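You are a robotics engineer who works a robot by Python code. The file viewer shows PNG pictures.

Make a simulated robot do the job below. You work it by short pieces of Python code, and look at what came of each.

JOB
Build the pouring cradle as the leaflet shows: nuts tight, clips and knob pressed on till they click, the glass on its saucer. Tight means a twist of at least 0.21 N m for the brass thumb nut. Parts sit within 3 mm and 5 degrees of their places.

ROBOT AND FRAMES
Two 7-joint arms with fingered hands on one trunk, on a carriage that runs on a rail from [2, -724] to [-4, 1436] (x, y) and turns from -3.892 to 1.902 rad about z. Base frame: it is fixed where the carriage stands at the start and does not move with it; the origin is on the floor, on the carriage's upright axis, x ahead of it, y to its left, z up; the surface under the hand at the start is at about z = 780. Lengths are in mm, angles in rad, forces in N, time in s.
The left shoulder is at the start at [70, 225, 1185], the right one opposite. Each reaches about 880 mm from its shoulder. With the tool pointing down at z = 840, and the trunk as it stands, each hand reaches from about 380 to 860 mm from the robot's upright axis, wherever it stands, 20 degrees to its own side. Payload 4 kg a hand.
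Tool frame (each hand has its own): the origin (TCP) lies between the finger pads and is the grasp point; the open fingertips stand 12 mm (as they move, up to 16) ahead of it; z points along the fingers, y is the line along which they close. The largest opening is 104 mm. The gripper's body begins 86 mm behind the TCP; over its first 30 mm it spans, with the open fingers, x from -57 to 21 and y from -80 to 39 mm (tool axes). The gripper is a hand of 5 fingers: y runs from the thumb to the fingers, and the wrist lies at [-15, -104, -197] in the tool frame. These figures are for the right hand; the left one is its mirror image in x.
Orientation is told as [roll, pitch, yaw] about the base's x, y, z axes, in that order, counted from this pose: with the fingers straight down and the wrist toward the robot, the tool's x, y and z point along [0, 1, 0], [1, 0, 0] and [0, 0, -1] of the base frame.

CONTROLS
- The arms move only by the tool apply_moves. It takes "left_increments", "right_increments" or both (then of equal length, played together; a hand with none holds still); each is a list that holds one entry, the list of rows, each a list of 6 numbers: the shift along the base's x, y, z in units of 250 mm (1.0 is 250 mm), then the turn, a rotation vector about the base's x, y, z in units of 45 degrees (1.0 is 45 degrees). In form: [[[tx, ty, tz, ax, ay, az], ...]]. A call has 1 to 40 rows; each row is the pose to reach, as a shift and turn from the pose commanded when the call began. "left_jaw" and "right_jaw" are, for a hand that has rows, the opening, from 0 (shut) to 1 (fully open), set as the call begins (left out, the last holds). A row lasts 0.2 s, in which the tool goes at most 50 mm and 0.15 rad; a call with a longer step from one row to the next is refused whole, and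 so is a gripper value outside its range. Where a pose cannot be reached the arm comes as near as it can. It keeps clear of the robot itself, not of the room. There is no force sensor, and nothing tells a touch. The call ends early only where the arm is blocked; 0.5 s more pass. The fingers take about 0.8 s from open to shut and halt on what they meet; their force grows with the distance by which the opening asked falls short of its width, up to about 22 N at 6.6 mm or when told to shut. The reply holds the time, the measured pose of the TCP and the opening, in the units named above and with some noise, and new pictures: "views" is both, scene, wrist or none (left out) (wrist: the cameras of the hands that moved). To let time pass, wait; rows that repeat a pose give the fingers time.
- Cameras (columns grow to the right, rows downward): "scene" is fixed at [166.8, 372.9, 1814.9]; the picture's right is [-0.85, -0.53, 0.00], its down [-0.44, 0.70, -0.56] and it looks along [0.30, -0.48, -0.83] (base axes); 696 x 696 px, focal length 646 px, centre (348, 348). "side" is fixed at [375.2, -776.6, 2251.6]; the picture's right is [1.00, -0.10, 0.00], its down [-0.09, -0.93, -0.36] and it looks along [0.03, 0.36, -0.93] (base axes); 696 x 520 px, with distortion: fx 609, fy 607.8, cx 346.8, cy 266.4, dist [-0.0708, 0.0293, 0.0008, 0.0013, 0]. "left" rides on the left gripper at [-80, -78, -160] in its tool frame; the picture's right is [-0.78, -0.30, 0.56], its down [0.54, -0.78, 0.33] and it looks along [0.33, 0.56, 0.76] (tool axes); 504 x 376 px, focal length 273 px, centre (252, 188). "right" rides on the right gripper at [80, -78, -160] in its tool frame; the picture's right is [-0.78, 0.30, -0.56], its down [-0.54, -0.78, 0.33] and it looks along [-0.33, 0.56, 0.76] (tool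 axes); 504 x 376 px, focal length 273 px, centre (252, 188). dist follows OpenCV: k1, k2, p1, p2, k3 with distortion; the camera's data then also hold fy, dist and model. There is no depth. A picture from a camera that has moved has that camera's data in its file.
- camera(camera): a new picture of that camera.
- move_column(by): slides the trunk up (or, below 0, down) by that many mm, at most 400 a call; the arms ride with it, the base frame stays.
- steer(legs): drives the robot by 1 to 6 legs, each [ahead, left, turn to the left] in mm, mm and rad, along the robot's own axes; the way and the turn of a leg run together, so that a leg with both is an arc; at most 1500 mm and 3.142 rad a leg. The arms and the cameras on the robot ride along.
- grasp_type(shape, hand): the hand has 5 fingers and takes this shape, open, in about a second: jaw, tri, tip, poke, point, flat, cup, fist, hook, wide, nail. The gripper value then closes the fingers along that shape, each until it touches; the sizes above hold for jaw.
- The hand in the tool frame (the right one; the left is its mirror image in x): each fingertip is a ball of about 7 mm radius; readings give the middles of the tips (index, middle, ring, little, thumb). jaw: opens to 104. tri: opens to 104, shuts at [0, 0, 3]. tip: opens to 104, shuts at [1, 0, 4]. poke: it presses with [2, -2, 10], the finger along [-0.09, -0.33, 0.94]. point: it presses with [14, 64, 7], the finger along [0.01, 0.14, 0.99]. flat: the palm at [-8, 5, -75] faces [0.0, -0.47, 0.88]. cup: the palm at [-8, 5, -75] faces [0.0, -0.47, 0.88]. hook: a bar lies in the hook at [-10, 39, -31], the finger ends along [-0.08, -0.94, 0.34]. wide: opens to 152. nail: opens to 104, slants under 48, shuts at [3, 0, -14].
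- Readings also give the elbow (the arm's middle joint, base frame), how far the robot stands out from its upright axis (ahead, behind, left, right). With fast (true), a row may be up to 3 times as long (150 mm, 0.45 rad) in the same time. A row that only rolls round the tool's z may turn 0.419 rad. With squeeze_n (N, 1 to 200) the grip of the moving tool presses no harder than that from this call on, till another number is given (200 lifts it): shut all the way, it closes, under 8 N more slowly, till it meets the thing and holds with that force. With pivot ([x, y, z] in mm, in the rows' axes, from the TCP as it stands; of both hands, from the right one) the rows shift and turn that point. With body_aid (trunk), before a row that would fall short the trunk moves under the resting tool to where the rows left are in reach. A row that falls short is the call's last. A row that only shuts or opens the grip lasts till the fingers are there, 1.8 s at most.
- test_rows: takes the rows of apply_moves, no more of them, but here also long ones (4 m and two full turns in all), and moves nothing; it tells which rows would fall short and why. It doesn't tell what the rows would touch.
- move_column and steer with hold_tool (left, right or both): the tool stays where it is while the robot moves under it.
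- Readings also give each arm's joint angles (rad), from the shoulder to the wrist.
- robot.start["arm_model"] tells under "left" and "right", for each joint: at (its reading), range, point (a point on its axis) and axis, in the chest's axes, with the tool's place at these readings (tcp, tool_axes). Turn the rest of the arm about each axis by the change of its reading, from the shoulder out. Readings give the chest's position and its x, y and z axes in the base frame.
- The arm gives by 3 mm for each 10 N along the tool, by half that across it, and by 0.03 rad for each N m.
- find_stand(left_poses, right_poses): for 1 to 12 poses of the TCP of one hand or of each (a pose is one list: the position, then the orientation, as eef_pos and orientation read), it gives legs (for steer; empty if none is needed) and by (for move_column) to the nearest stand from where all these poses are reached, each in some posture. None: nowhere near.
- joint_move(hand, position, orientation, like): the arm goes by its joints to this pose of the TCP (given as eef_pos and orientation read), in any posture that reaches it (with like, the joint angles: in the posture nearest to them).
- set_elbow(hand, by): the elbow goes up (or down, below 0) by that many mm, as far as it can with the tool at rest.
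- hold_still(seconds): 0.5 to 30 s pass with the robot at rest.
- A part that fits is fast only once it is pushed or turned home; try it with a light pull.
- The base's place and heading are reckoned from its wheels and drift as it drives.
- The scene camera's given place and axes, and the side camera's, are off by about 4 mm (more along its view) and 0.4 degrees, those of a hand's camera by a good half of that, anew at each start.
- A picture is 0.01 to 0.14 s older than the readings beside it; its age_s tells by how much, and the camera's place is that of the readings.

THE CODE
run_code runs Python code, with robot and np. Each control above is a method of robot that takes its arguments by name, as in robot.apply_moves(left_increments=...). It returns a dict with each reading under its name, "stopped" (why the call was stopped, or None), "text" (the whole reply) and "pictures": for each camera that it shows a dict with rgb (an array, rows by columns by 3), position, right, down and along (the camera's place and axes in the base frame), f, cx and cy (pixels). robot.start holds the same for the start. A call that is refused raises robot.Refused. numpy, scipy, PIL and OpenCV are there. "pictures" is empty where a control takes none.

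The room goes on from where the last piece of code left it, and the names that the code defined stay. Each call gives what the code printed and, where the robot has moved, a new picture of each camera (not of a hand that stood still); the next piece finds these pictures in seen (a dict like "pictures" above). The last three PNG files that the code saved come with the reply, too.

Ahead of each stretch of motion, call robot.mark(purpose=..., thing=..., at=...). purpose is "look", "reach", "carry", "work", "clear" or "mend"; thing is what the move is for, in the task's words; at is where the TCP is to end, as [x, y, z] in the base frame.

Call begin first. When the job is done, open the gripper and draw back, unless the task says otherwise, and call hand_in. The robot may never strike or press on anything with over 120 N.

Request:
begin()

```text
The code runs in /workdir/runs/start0.
t: 0.0
left_eef_pos: [613.1, -110.6, 1004.3]
left_orientation: [0.001, 0.001, 0.002]
left_width: 103.9
left_shape: jaw
left_fingertips: [[-5.6, 58.4, 3.1], [11.3, 59.6, 3.7], [28.0, 59.2, -0.1], [42.5, 57.7, -19.3], [0.5, -59.7, 1.3]]
left_joint angles: [1.401, -0.017, -1.292, 1.33, 0.716, -1.593, 1.218]
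left_elbow: [408.0, 201.2, 1135.5]
right_eef_pos: [405.5, -429.3, 1019.5]
right_orientation: [0.002, -0.001, 0.001]
right_width: 103.7
right_shape: jaw
right_fingertips: [[6.1, 57.6, 2.9], [-10.5, 58.7, 3.0], [-27.3, 58.6, 0.1], [-42.7, 56.4, -19.6], [-0.4, -59.1, 1.6]]
right_joint angles: [-0.03, 2.56, -0.616, 2.257, 0.457, 0.026, 1.864]
right_elbow: [94.5, -419.8, 1459.4]
trunk travel left (down, up): [-680.0, 260.0]
robot x, y, heading: [1.4, 3.0, 0.001]
stands out: [690.0, 228.0, 1656.0, 945.0]
chest position: [-0.0, 0.4, 1186.2]
chest axes: [[1.0, 0.0, 0.0], [0.0, 1.0, 0.0], [0.0, 0.0, 1.0]]
at 0 s; pictures: scene, right, left, side
```

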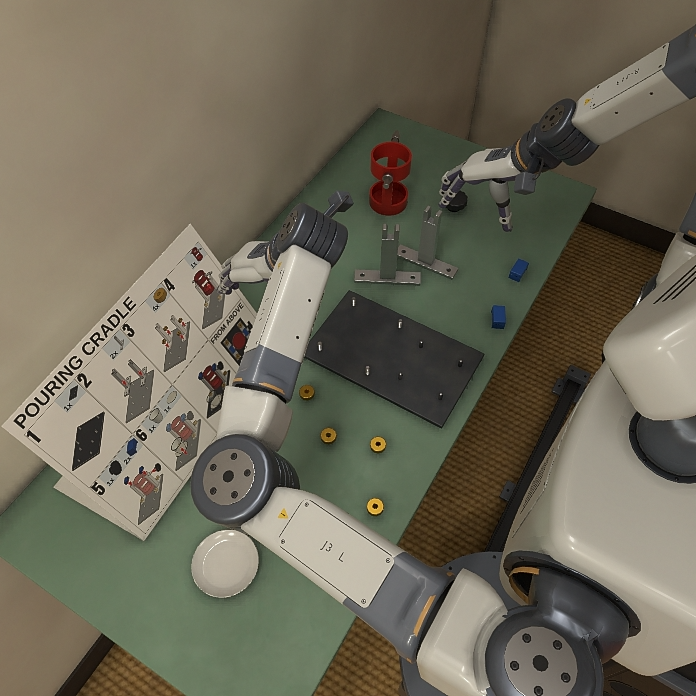

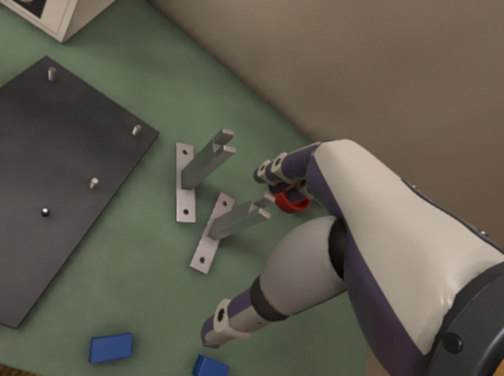

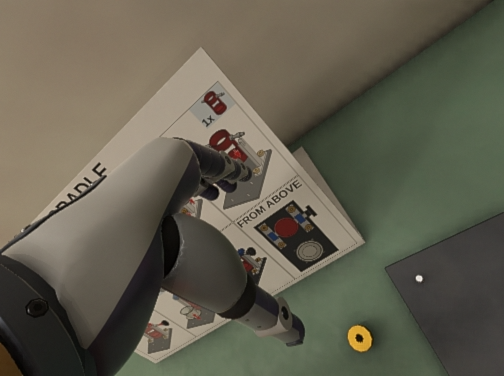

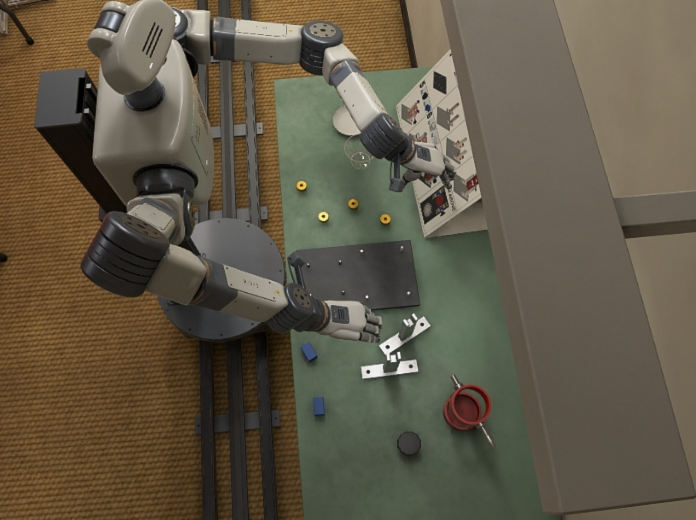

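```python
from PIL import Image
import cv2, os
print(robot.start.keys())
P=robot.start['pictures']
for k,v in P.items():
    print(k,{a:(b if a!='rgb' else b.shape) for a,b in v.items()})
print(robot.start['arm_model'])
def crop(img,box,s,name):
    im=Image.fromarray(img).crop(box); im=im.resize((int(im.width*s),int(im.height*s)),Image.LANCZOS); im.save(name); return im
crop(P['scene']['rgb'],(0,210,270,550),4,'a.png')
crop(P['left']['rgb'],(120,30,380,376),3,'b.png')
crop(P['scene']['rgb'],(290,110,560,440),4,'c.png')
print(os.getcwd(), os.listdir('.'))
```

```text
dict_keys(['stopped', 'text', 't', 'left_eef_pos', 'left_orientation', 'left_width', 'left_shape', 'left_fingertips', 'left_joint angles', 'left_elbow', 'right_eef_pos', 'right_orientation', 'right_width', 'right_shape', 'right_fingertips', 'right_joint angles', 'right_elbow', 'trunk travel left (down, up)', 'robot x, y, heading', 'stands out', 'chest position', 'chest axes', 'pictures', 'arm_model'])
scene {'position': array([ 166.8,  372.9, 1814.9]), 'right': array([-0.8505, -0.526 ,  0.    ]), 'down': array([-0.4353,  0.7039, -0.5613]), 'along': array([ 0.2953, -0.4774, -0.8276]), 'f': 645.5, 'cx': 348.0, 'cy': 348.0, 'age_s': 0.035, 'rgb': (696, 696, 3)}
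right {'position': array([ 326. , -348.6, 1180.9]), 'right': array([ 0.2953, -0.7761,  0.5572]), 'down': array([-0.7758, -0.5351, -0.3341]), 'along': array([ 0.5576, -0.3337, -0.7602]), 'f': 273.4, 'cx': 252.0, 'cy': 188.0, 'age_s': 0.028, 'rgb': (376, 504, 3)}
left {'position': array([ 536.3, -191.9, 1164. ]), 'right': array([-0.2965, -0.7764, -0.5562]), 'down': array([-0.7777,  0.5343, -0.3312]), 'along': array([ 0.5544,  0.3344, -0.7621]), 'f': 273.4, 'cx': 252.0, 'cy': 188.0, 'age_s': 0.048, 'rgb': (376, 504, 3)}
side {'position': array([ 375.2, -776.6, 2251.6]), 'right': array([ 0.9954, -0.0954,  0.    ]), 'down': array([-0.089 , -0.928 , -0.3617]), 'along': array([ 0.0345,  0.36  , -0.9323]), 'f': 609.0, 'cx': 346.8, 'cy': 266.4, 'fy': 607.8, 'dist': array([-0.0708,  0.0293,  0.0008,  0.0013,  0.    ]), 'model': 'radial', 'age_s': 0.033, 'rgb': (520, 696, 3)}
{'left': {'at': [1.4022, -0.0171, -1.29207, 1.33064, 0.71628, -1.59366, 1.21754], 'range': [[-1.15192, 2.96706], [-0.40143, 2.56563], [-2.56563, 2.56563], [0.03491, 2.51327], [-2.86234, 2.86234], [-2.00713, 2.00713], [-3.00197, 3.00197]], 'point': [[70.0, 155.0, 0.0], [70.0, 225.0, 0.0], [170.5, 223.2, -17.1], [405.7, 199.9, -51.5], [451.7, 108.1, -32.9], [509.0, -95.9, 16.3], [542.1, -95.9, -27.6]], 'axis': [[0.0, -1.0, 0.0], [0.1677, 0.0, 0.9858], [-0.9857, 0.0172, 0.1677], [-0.1659, -0.2751, -0.947], [-0.2636, 0.9377, -0.2262], [-0.749, -0.3467, -0.5645], [-0.6017, -0.0007, 0.7987]], 'slides': [False, False, False, False, False, False, False], 'tcp': [613.5, -110.8, -181.0], 'tool_axes': [[-0.001, 1.0, 0.0001], [1.0, 0.001, -0.0002], [-0.0002, 0.0001, -1.0]]}, 'right': {'at': [-0.02932, 2.55987, -0.61628, 2.25723, 0.45658, 0.02635, 1.86419], 'range': [[-1.15192, 2.96706], [-0.40143, 2.56563], [-2.56563, 2.56563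], [0.03491, 2.51327], [-2.86234, 2.86234], [-2.00713, 2.00713], [-3.00197, 3.00197]], 'point': [[70.0, -155.0, 0.0], [70.0, -225.0, 0.0], [72.5, -281.1, 85.2], [94.4, -421.5, 277.1], [167.3, -438.7, 204.5], [299.7, -444.2, 31.9], [332.8, -444.2, -12.0]], 'axis': [[0.0, -1.0, 0.0], [-0.9996, 0.0, 0.0293], [0.0245, -0.5494, 0.8352], [0.5909, 0.6819, 0.4312], [0.6082, -0.0253, -0.7934], [0.764, 0.2897, 0.5765], [0.6023, 0.0, -0.7982]], 'slides': [False, False, False, False, False, False, False], 'tcp': [404.2, -429.2, -165.3], 'tool_axes': [[-0.0004, 1.0, -0.0003], [1.0, 0.0004, 0.0006], [0.0006, -0.0003, -1.0]]}}
/workdir/runs/start0 ['now.json', '.link', '.new', 'a.png', '.mark', 'c.png', '.shown', 'printed.txt', 'pics', 'b.png']
at 0 s; pictures: a.png, b.png, c.png
```

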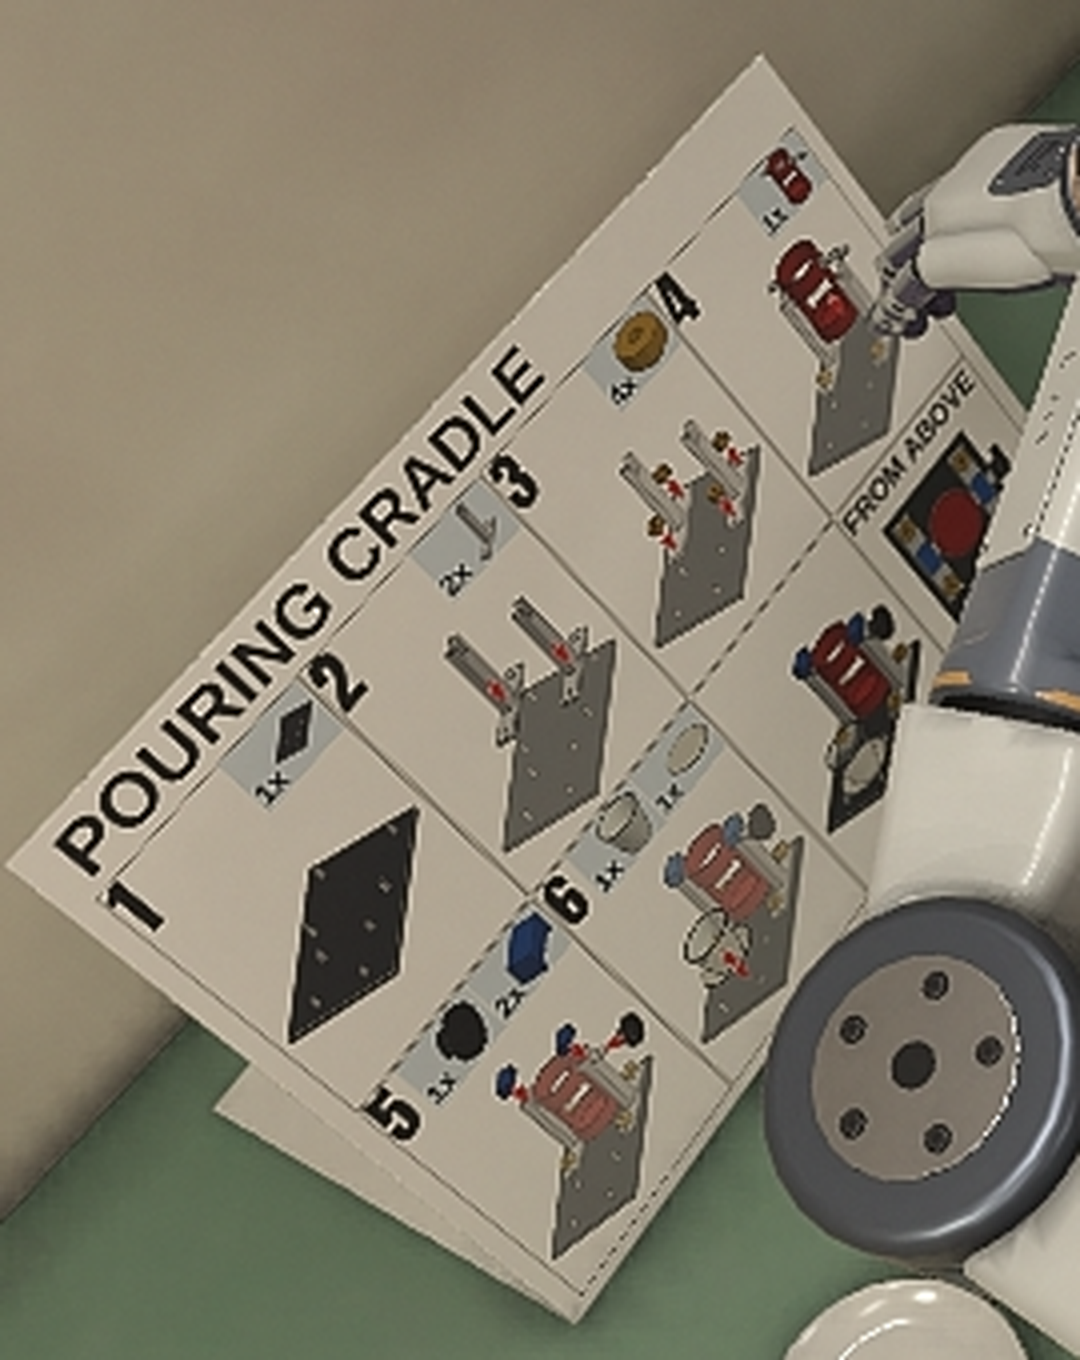

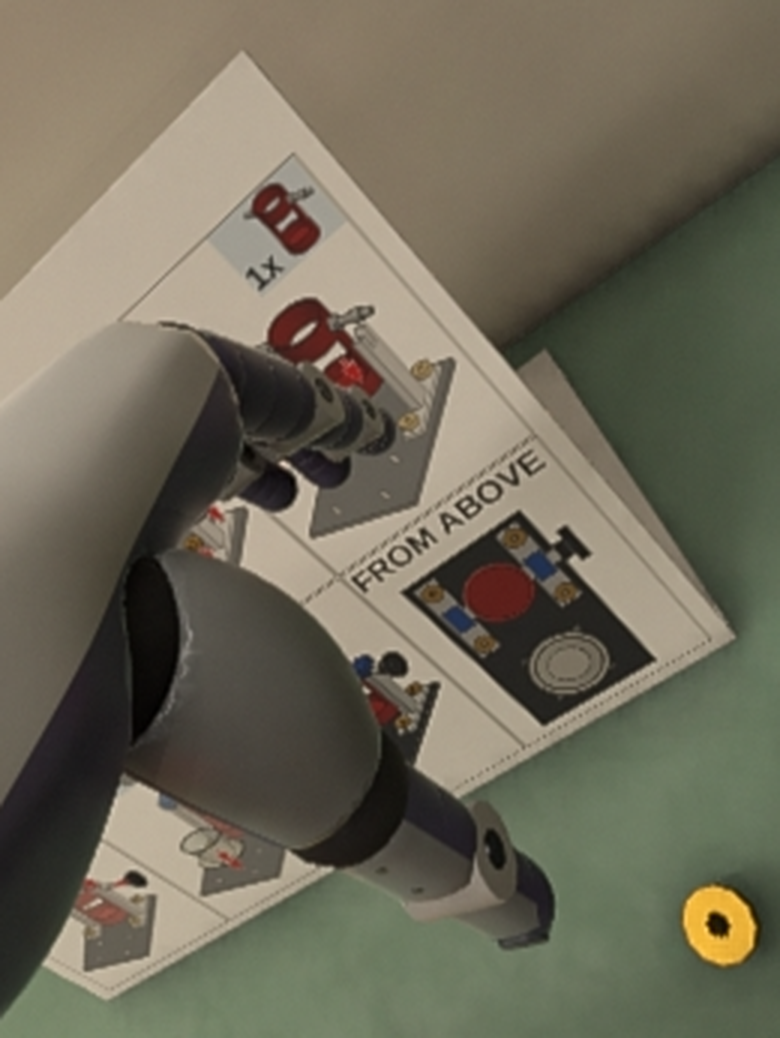

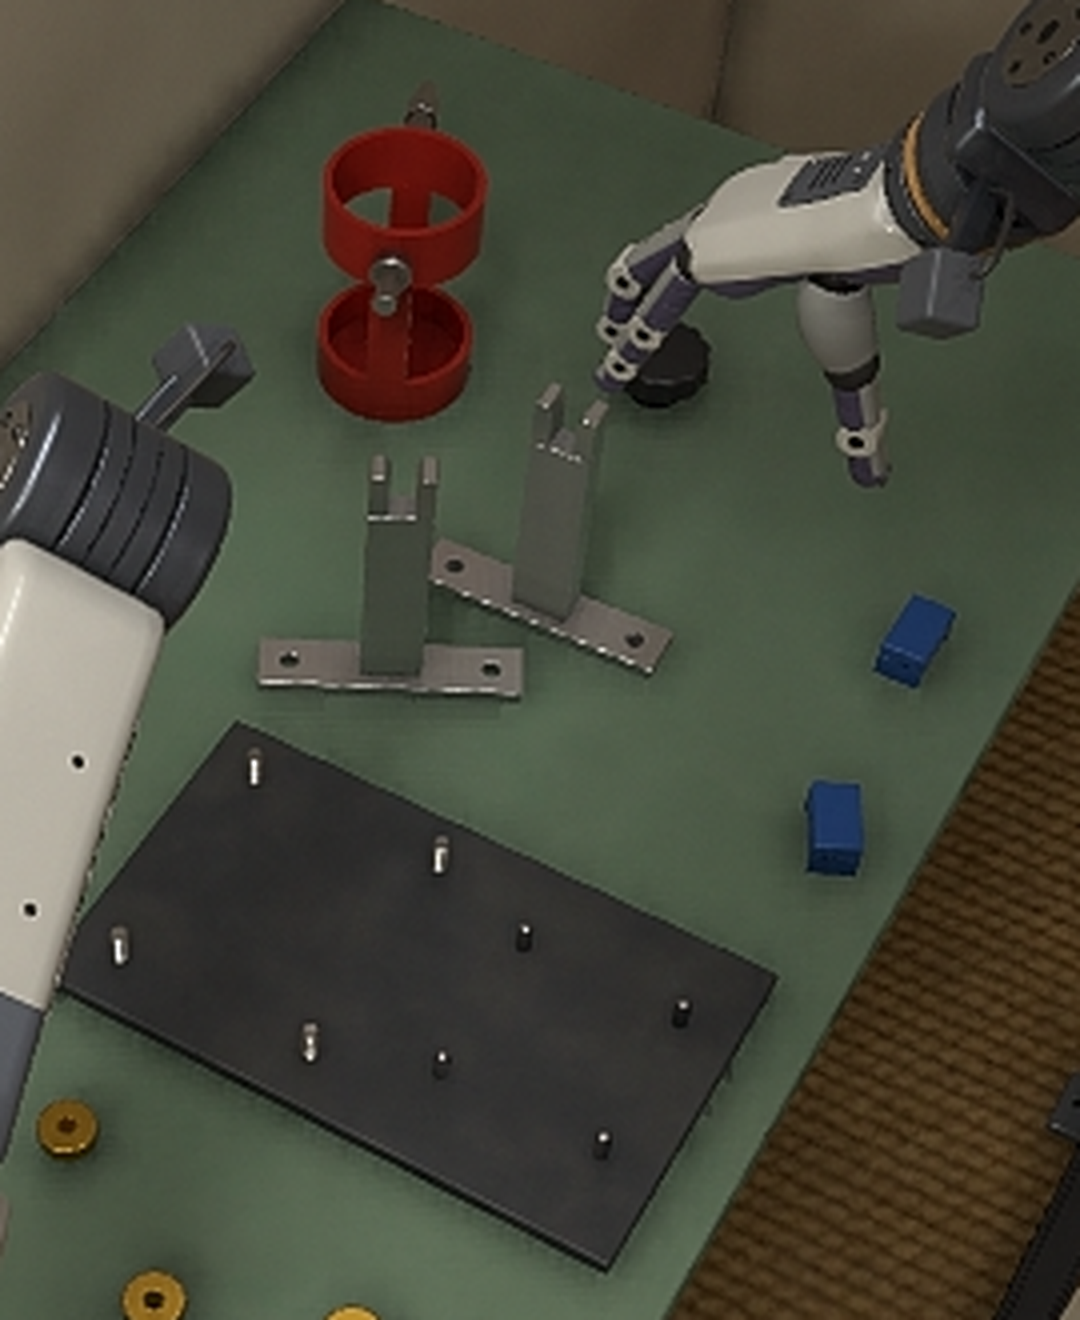

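```python
def grab(cam,n=6):
    ims=[];p=None
    for i in range(n):
        r=robot.camera(camera=cam)
        p=r['pictures'][cam]; ims.append(p['rgb'].astype(np.float32))
    q=dict(p); q['rgb']=np.clip(np.mean(ims,0)+.5,0,255).astype(np.uint8); q['f32']=np.mean(ims,0)
    q['r']={k:v for k,v in r.items() if k not in('pictures','text')}
    return q
S0=grab('scene',8); D0=grab('side',8); L0=grab('left',6); R0=grab('right',6)
print(S0['r'].get('t'), S0['position'],D0['position'],L0['position'],R0['position'])
def rect(img,src,W,H,name):
    M=cv2.getPerspectiveTransform(np.float32(src),np.float32([[0,0],[W,0],[W,H],[0,H]]))
    o=cv2.warpPerspective(img,M,(W,H),flags=cv2.INTER_CUBIC); Image.fromarray(o).save(name); return o
rect(S0['rgb'],[[1.5,425.5],[189.5,223],[280,343],[143.5,540.5]],1600,1000,'a.png')
crop(D0['rgb'],(270,220,520,480),5,'b.png')
crop(D0['rgb'],(270,40,520,260),5,'c.png')
```

```text
None [ 166.8  372.9 1814.9] [ 375.2 -776.6 2251.6] [ 536.3 -191.9 1164. ] [ 326.  -348.6 1180.9]
at 0 s; pictures: a.png, b.png, c.png
```

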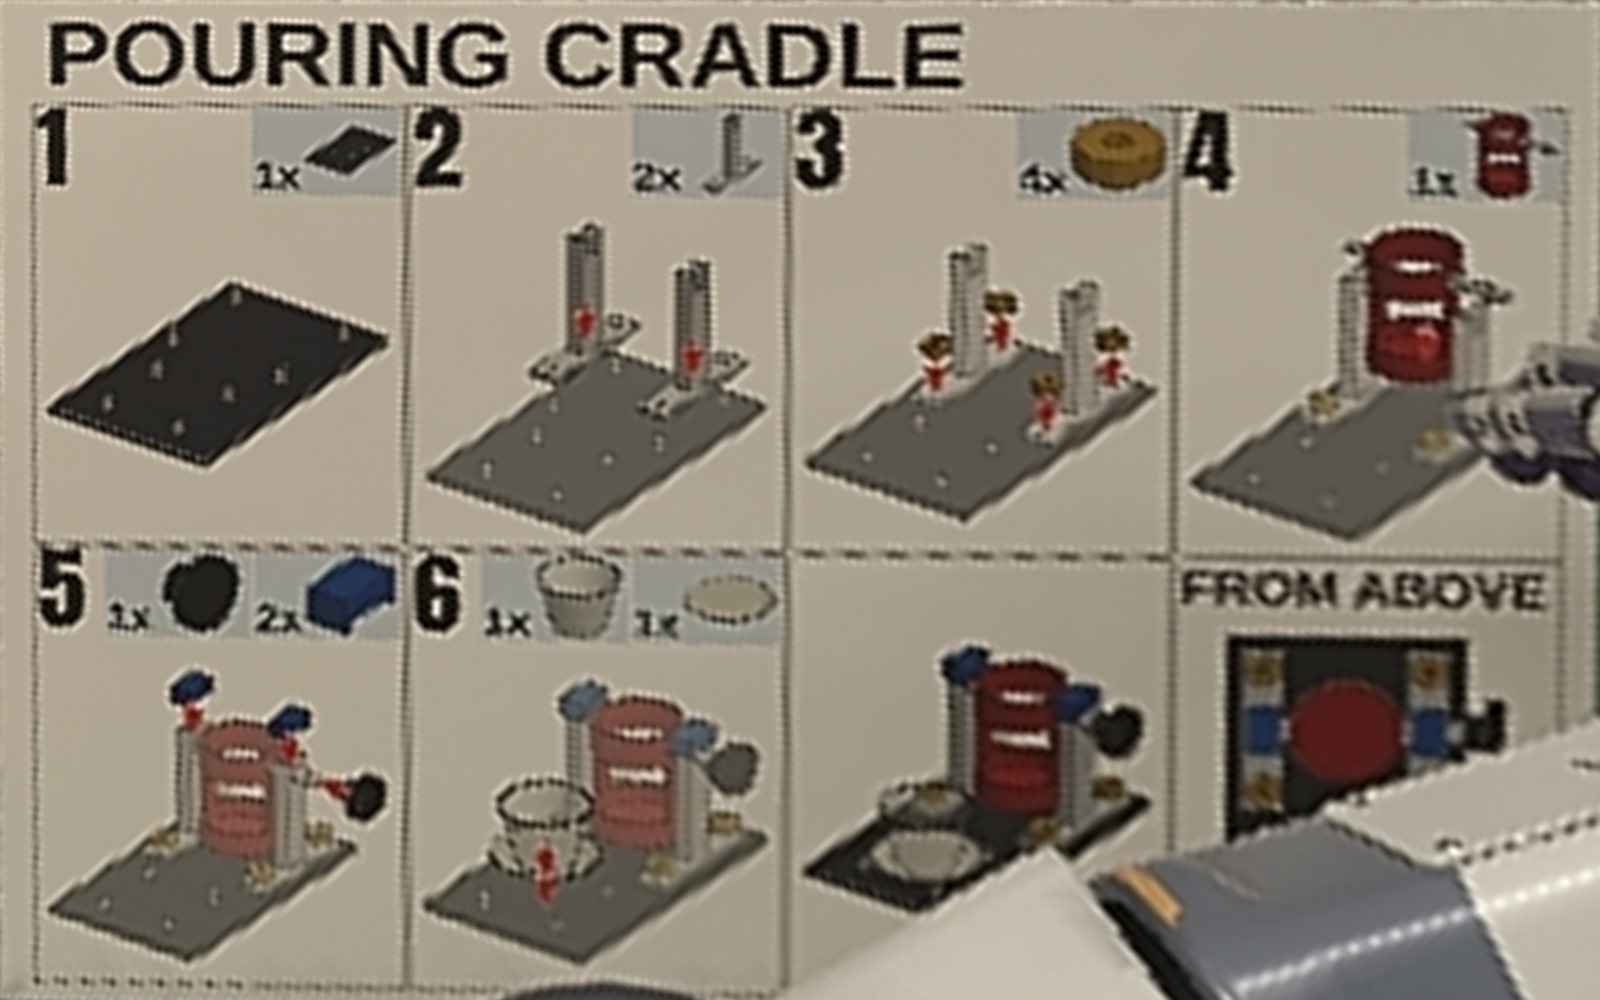

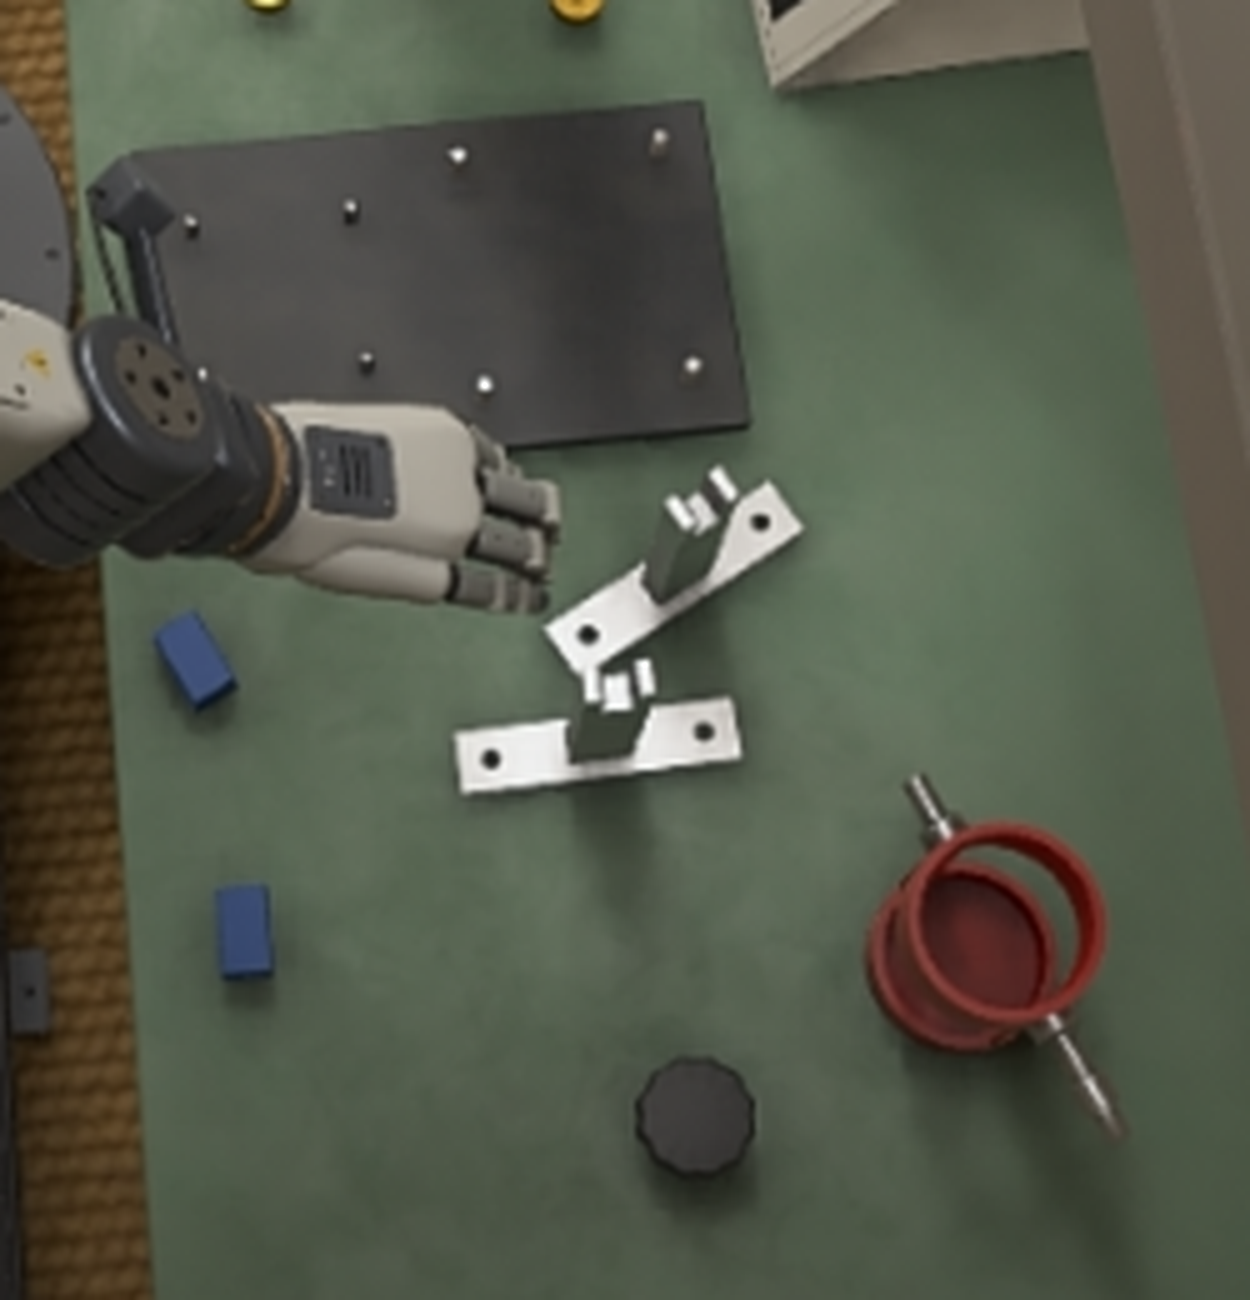

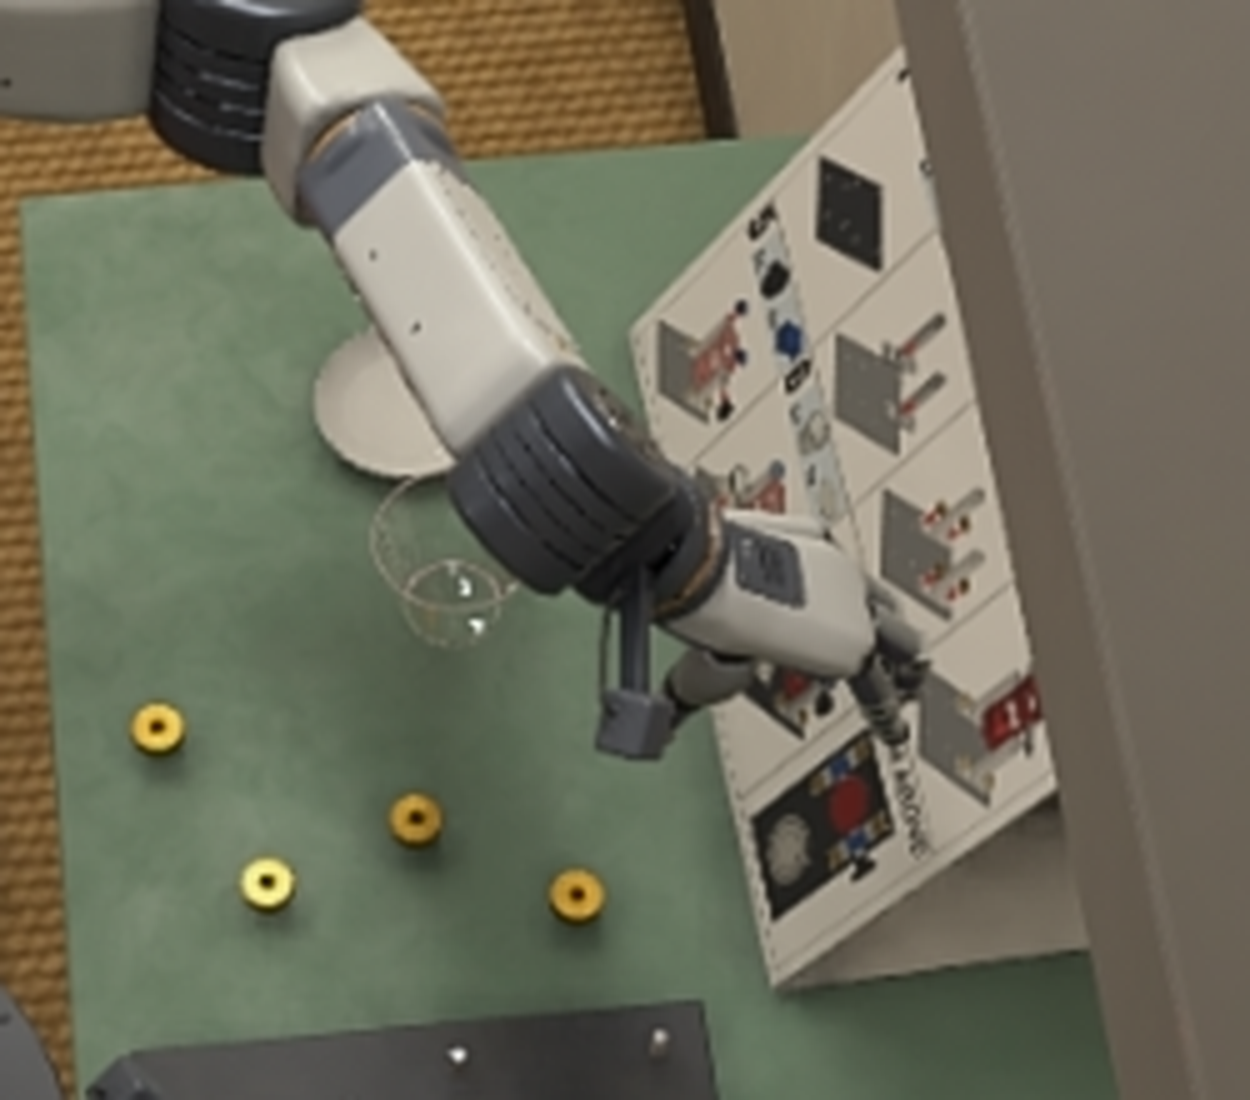

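```python
from PIL import ImageDraw
from scipy.spatial.transform import Rotation as Ro
from scipy.optimize import least_squares
np.set_printoptions(precision=2,suppress=True,linewidth=160)
def camR(p):
    M=np.array([p['right'],p['down'],p['along']],float); U,_,V=np.linalg.svd(M); return U@V
def proj(p,X):
    X=np.atleast_2d(np.array(X,float)); c=(X-p['position'])@camR(p).T
    x=c[:,0]/c[:,2]; y=c[:,1]/c[:,2]
    if 'dist' in p:
        k1,k2,p1,p2,k3=p['dist']; r2=x*x+y*y; g=1+k1*r2+k2*r2*r2+k3*r2**3
        x,y=x*g+2*p1*x*y+p2*(r2+2*x*x), y*g+p1*(r2+2*y*y)+2*p2*x*y
    return np.c_[p['f']*x+p['cx'],p.get('fy',p['f'])*y+p['cy']]
def ray(p,uv):
    x=(uv[0]-p['cx'])/p['f']; y=(uv[1]-p['cy'])/p.get('fy',p['f'])
    if 'dist' in p:
        k1,k2,p1,p2,k3=p['dist']; x0,y0=x,y
        for i in range(15):
            r2=x*x+y*y; g=1+k1*r2+k2*r2*r2+k3*r2**3
            x,y=(x0-(2*p1*x*y+p2*(r2+2*x*x)))/g,(y0-(p1*(r2+2*y*y)+2*p2*x*y))/g
    d=camR(p).T@np.array([x,y,1.]); return d/np.linalg.norm(d)
def onz(p,uv,z):
    d=ray(p,uv); return p['position']+d*(z-p['position'][2])/d[2]
def tri(obs):
    A=np.zeros((3,3));b=np.zeros(3)
    for p,uv in obs:
        d=ray(p,uv);M=np.eye(3)-np.outer(d,d);A+=M;b+=M@p['position']
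    X=np.linalg.solve(A,b)
    return X,[np.round(proj(p,X)[0]-uv,1) for p,uv in obs]
# zoom with grid; continuous pixel coords (pixel i covers i..i+1)
def zoom(p,box,s,name,pts=None,lines=None,step=10,gam=1.0,grid=True):
    img=p['rgb'] if isinstance(p,dict) else p
    if gam!=1: img=(255*(img/255.)**gam).astype(np.uint8)
    box=[int(b) for b in box]
    im=Image.fromarray(img).crop(box); im=im.resize((int(im.width*s),int(im.height*s)),Image.BICUBIC)
    d=ImageDraw.Draw(im)
    if grid:
        for u in range((box[0]//step+1)*step,box[2],step):
            x=(u-box[0])*s; d.line([x,0,x,8],fill=(255,255,0)); d.text((x+2,8),str(u),fill=(255,255,0))
            for v in range((box[1]//step+1)*step,box[3],step):
                y=(v-box[1])*s; d.point([(x,y),(x+1,y),(x-1,y),(x,y+1),(x,y-1)],fill=(0,255,255))
        for v in range((box[1]//step+1)*step,box[3],step):
            y=(v-box[1])*s; d.line([0,y,8,y],fill=(255,255,0)); d.text((10,y-5),str(v),fill=(255,255,0))
    if pts is not None:
        for u,v in np.atleast_2d(pts):
            x=(u-box[0])*s;y=(v-box[1])*s; d.line([x-5,y,x+5,y],fill=(255,0,255)); d.line([x,y-5,x,y+5],fill=(255,0,255))
    if lines is not None:
        for L in lines:
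            d.line([((u-box[0])*s,(v-box[1])*s) for u,v in L],fill=(255,0,255))
    if name: im.save(name)
    return im
zoom(S0,(295,280,495,435),7,'a.png',gam=.7)
zoom(S0,(345,125,475,295),8,'b.png',gam=.8)
zoom(R0,(0,40,330,376),4,'c.png',gam=.8,step=20)
```

```text
at 0 s; pictures: a.png, b.png, c.png
```

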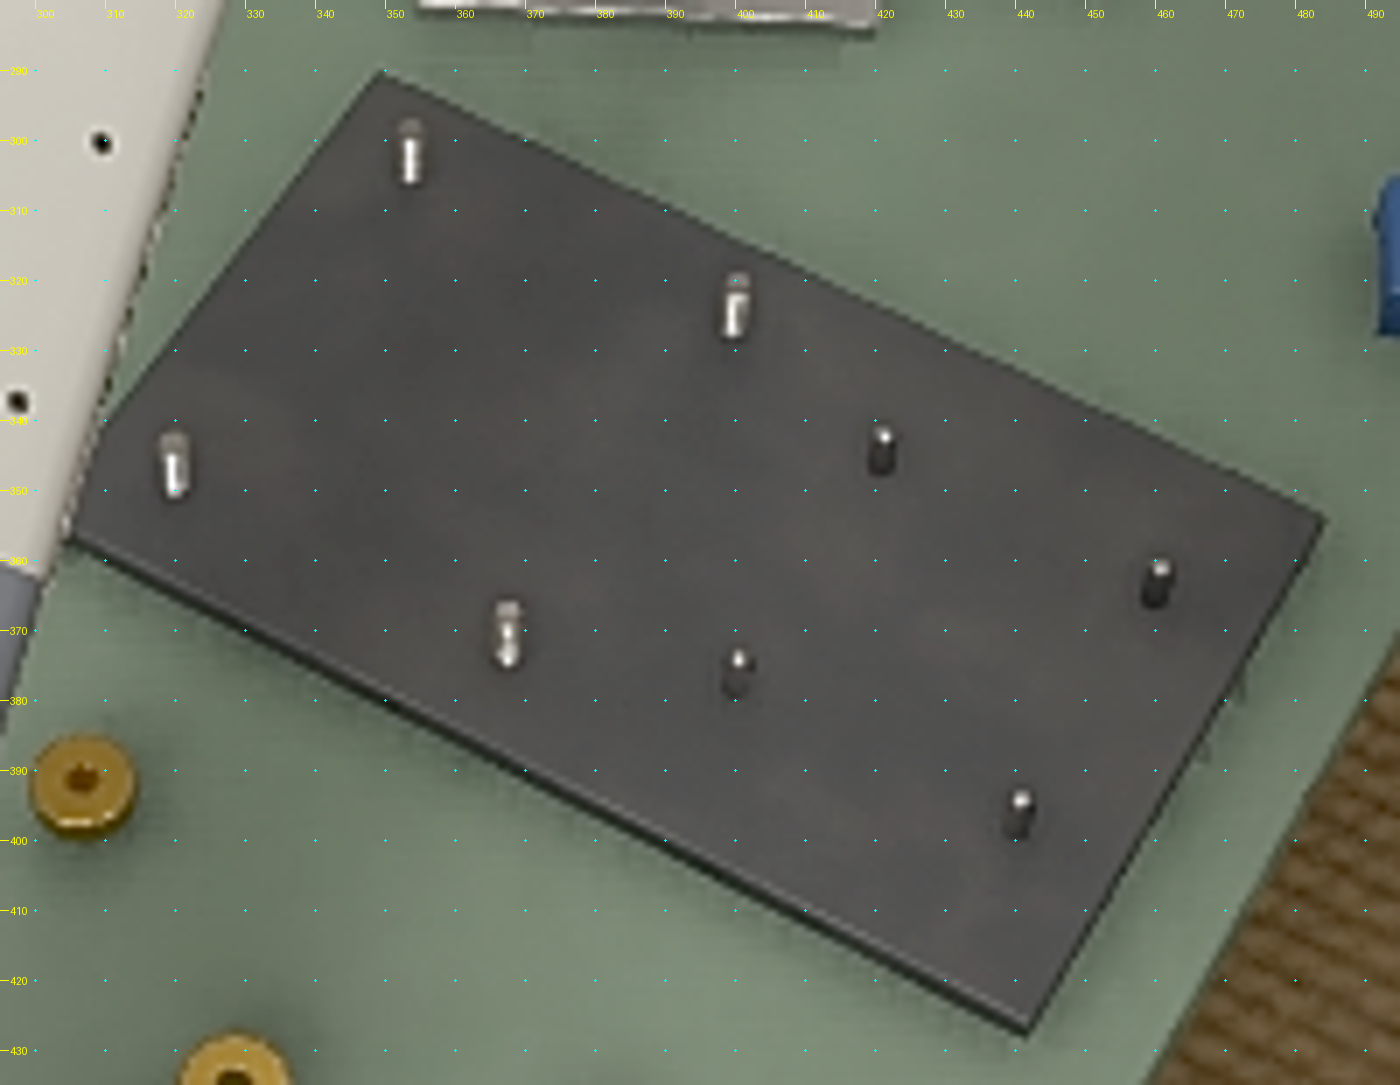

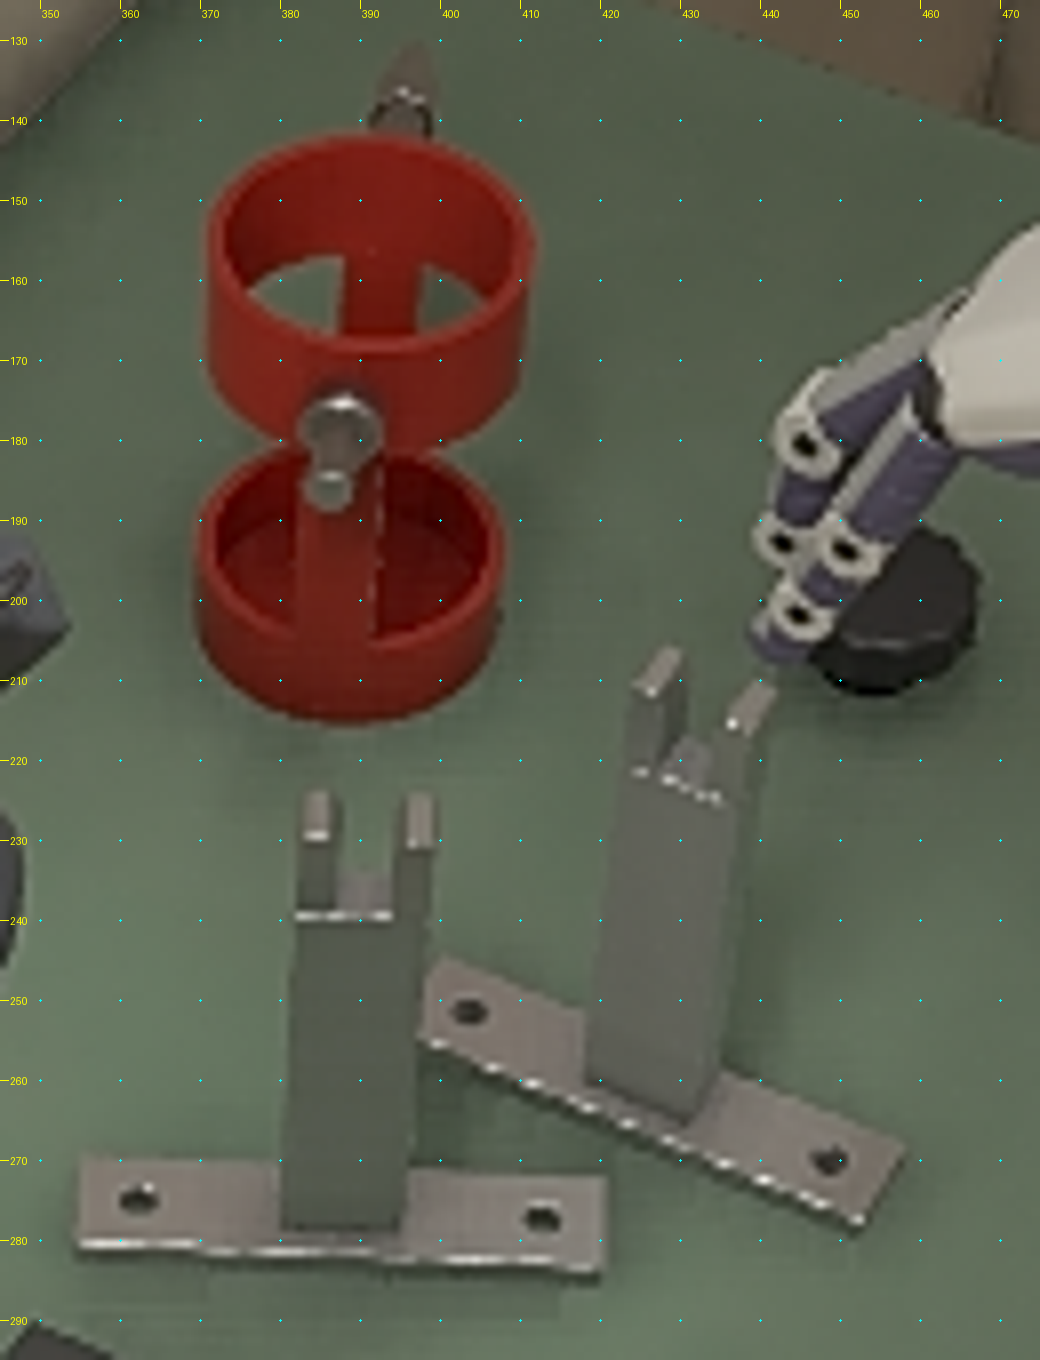

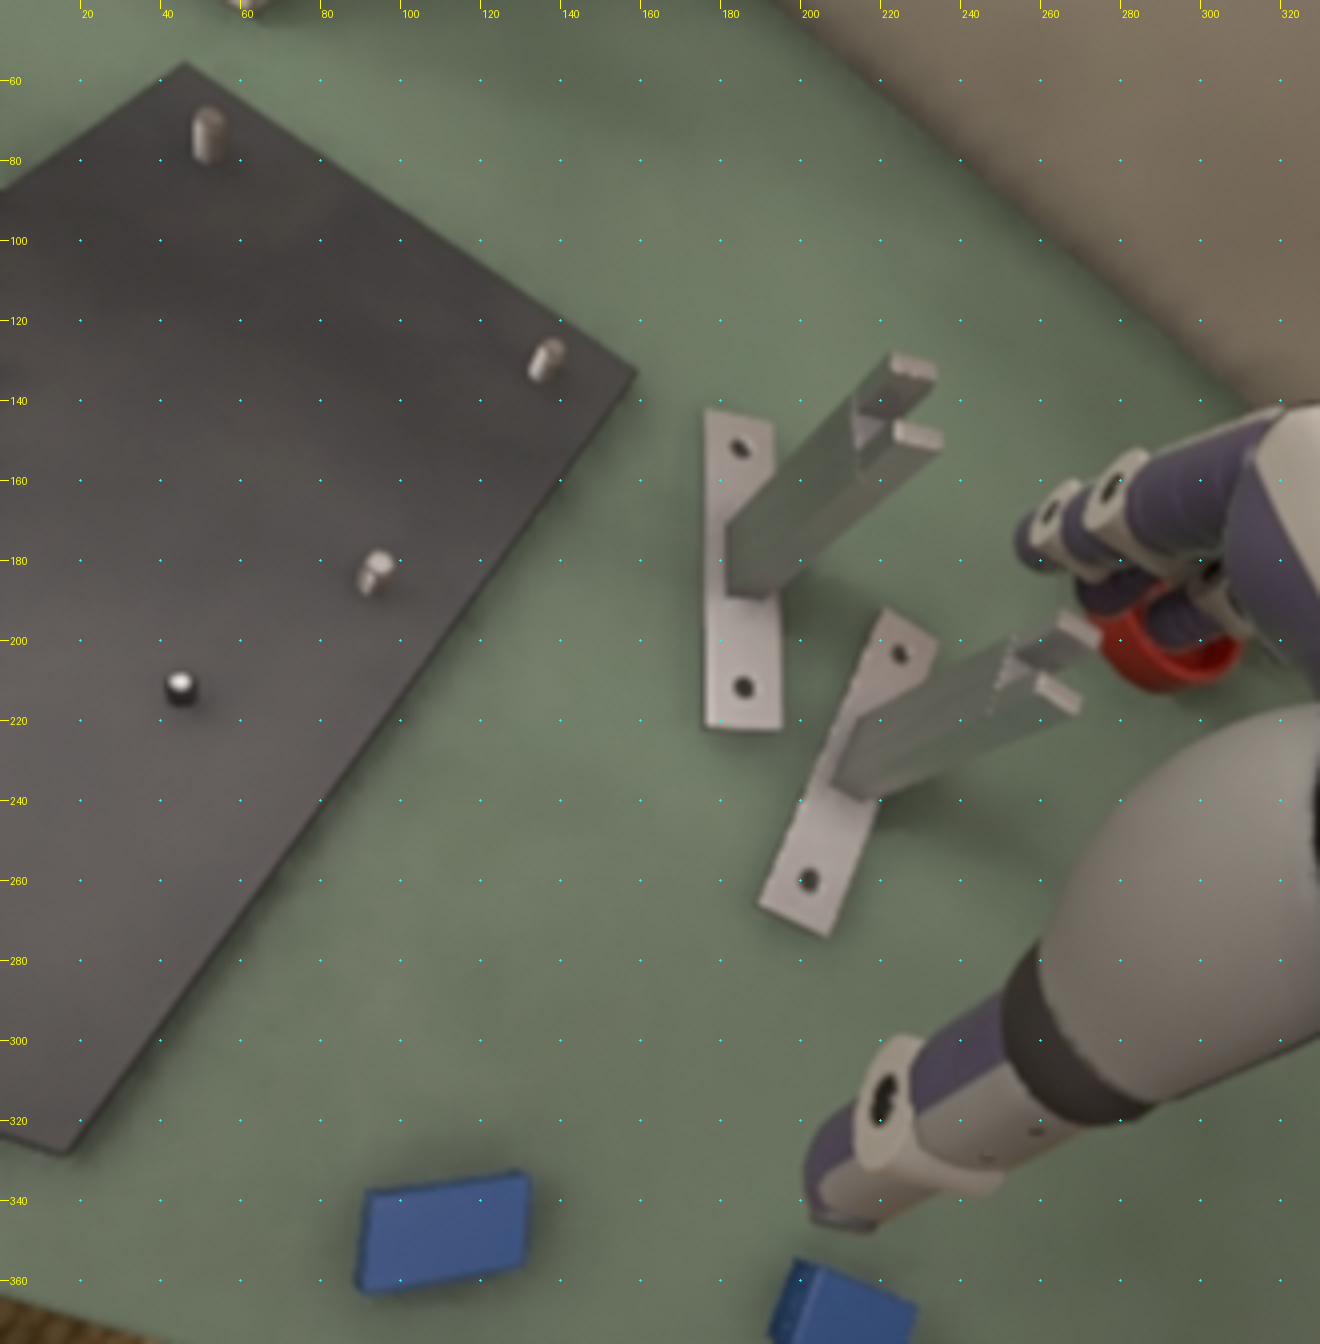

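```python
zoom(D0,(285,230,445,390),8,'a.png',gam=.8)
zoom(D0,(385,360,510,470),10,'b.png',gam=.8)
zoom(L0,(320,190,504,376),6,'c.png',gam=.8)
```

```text
at 0 s; pictures: a.png, b.png, c.png
```

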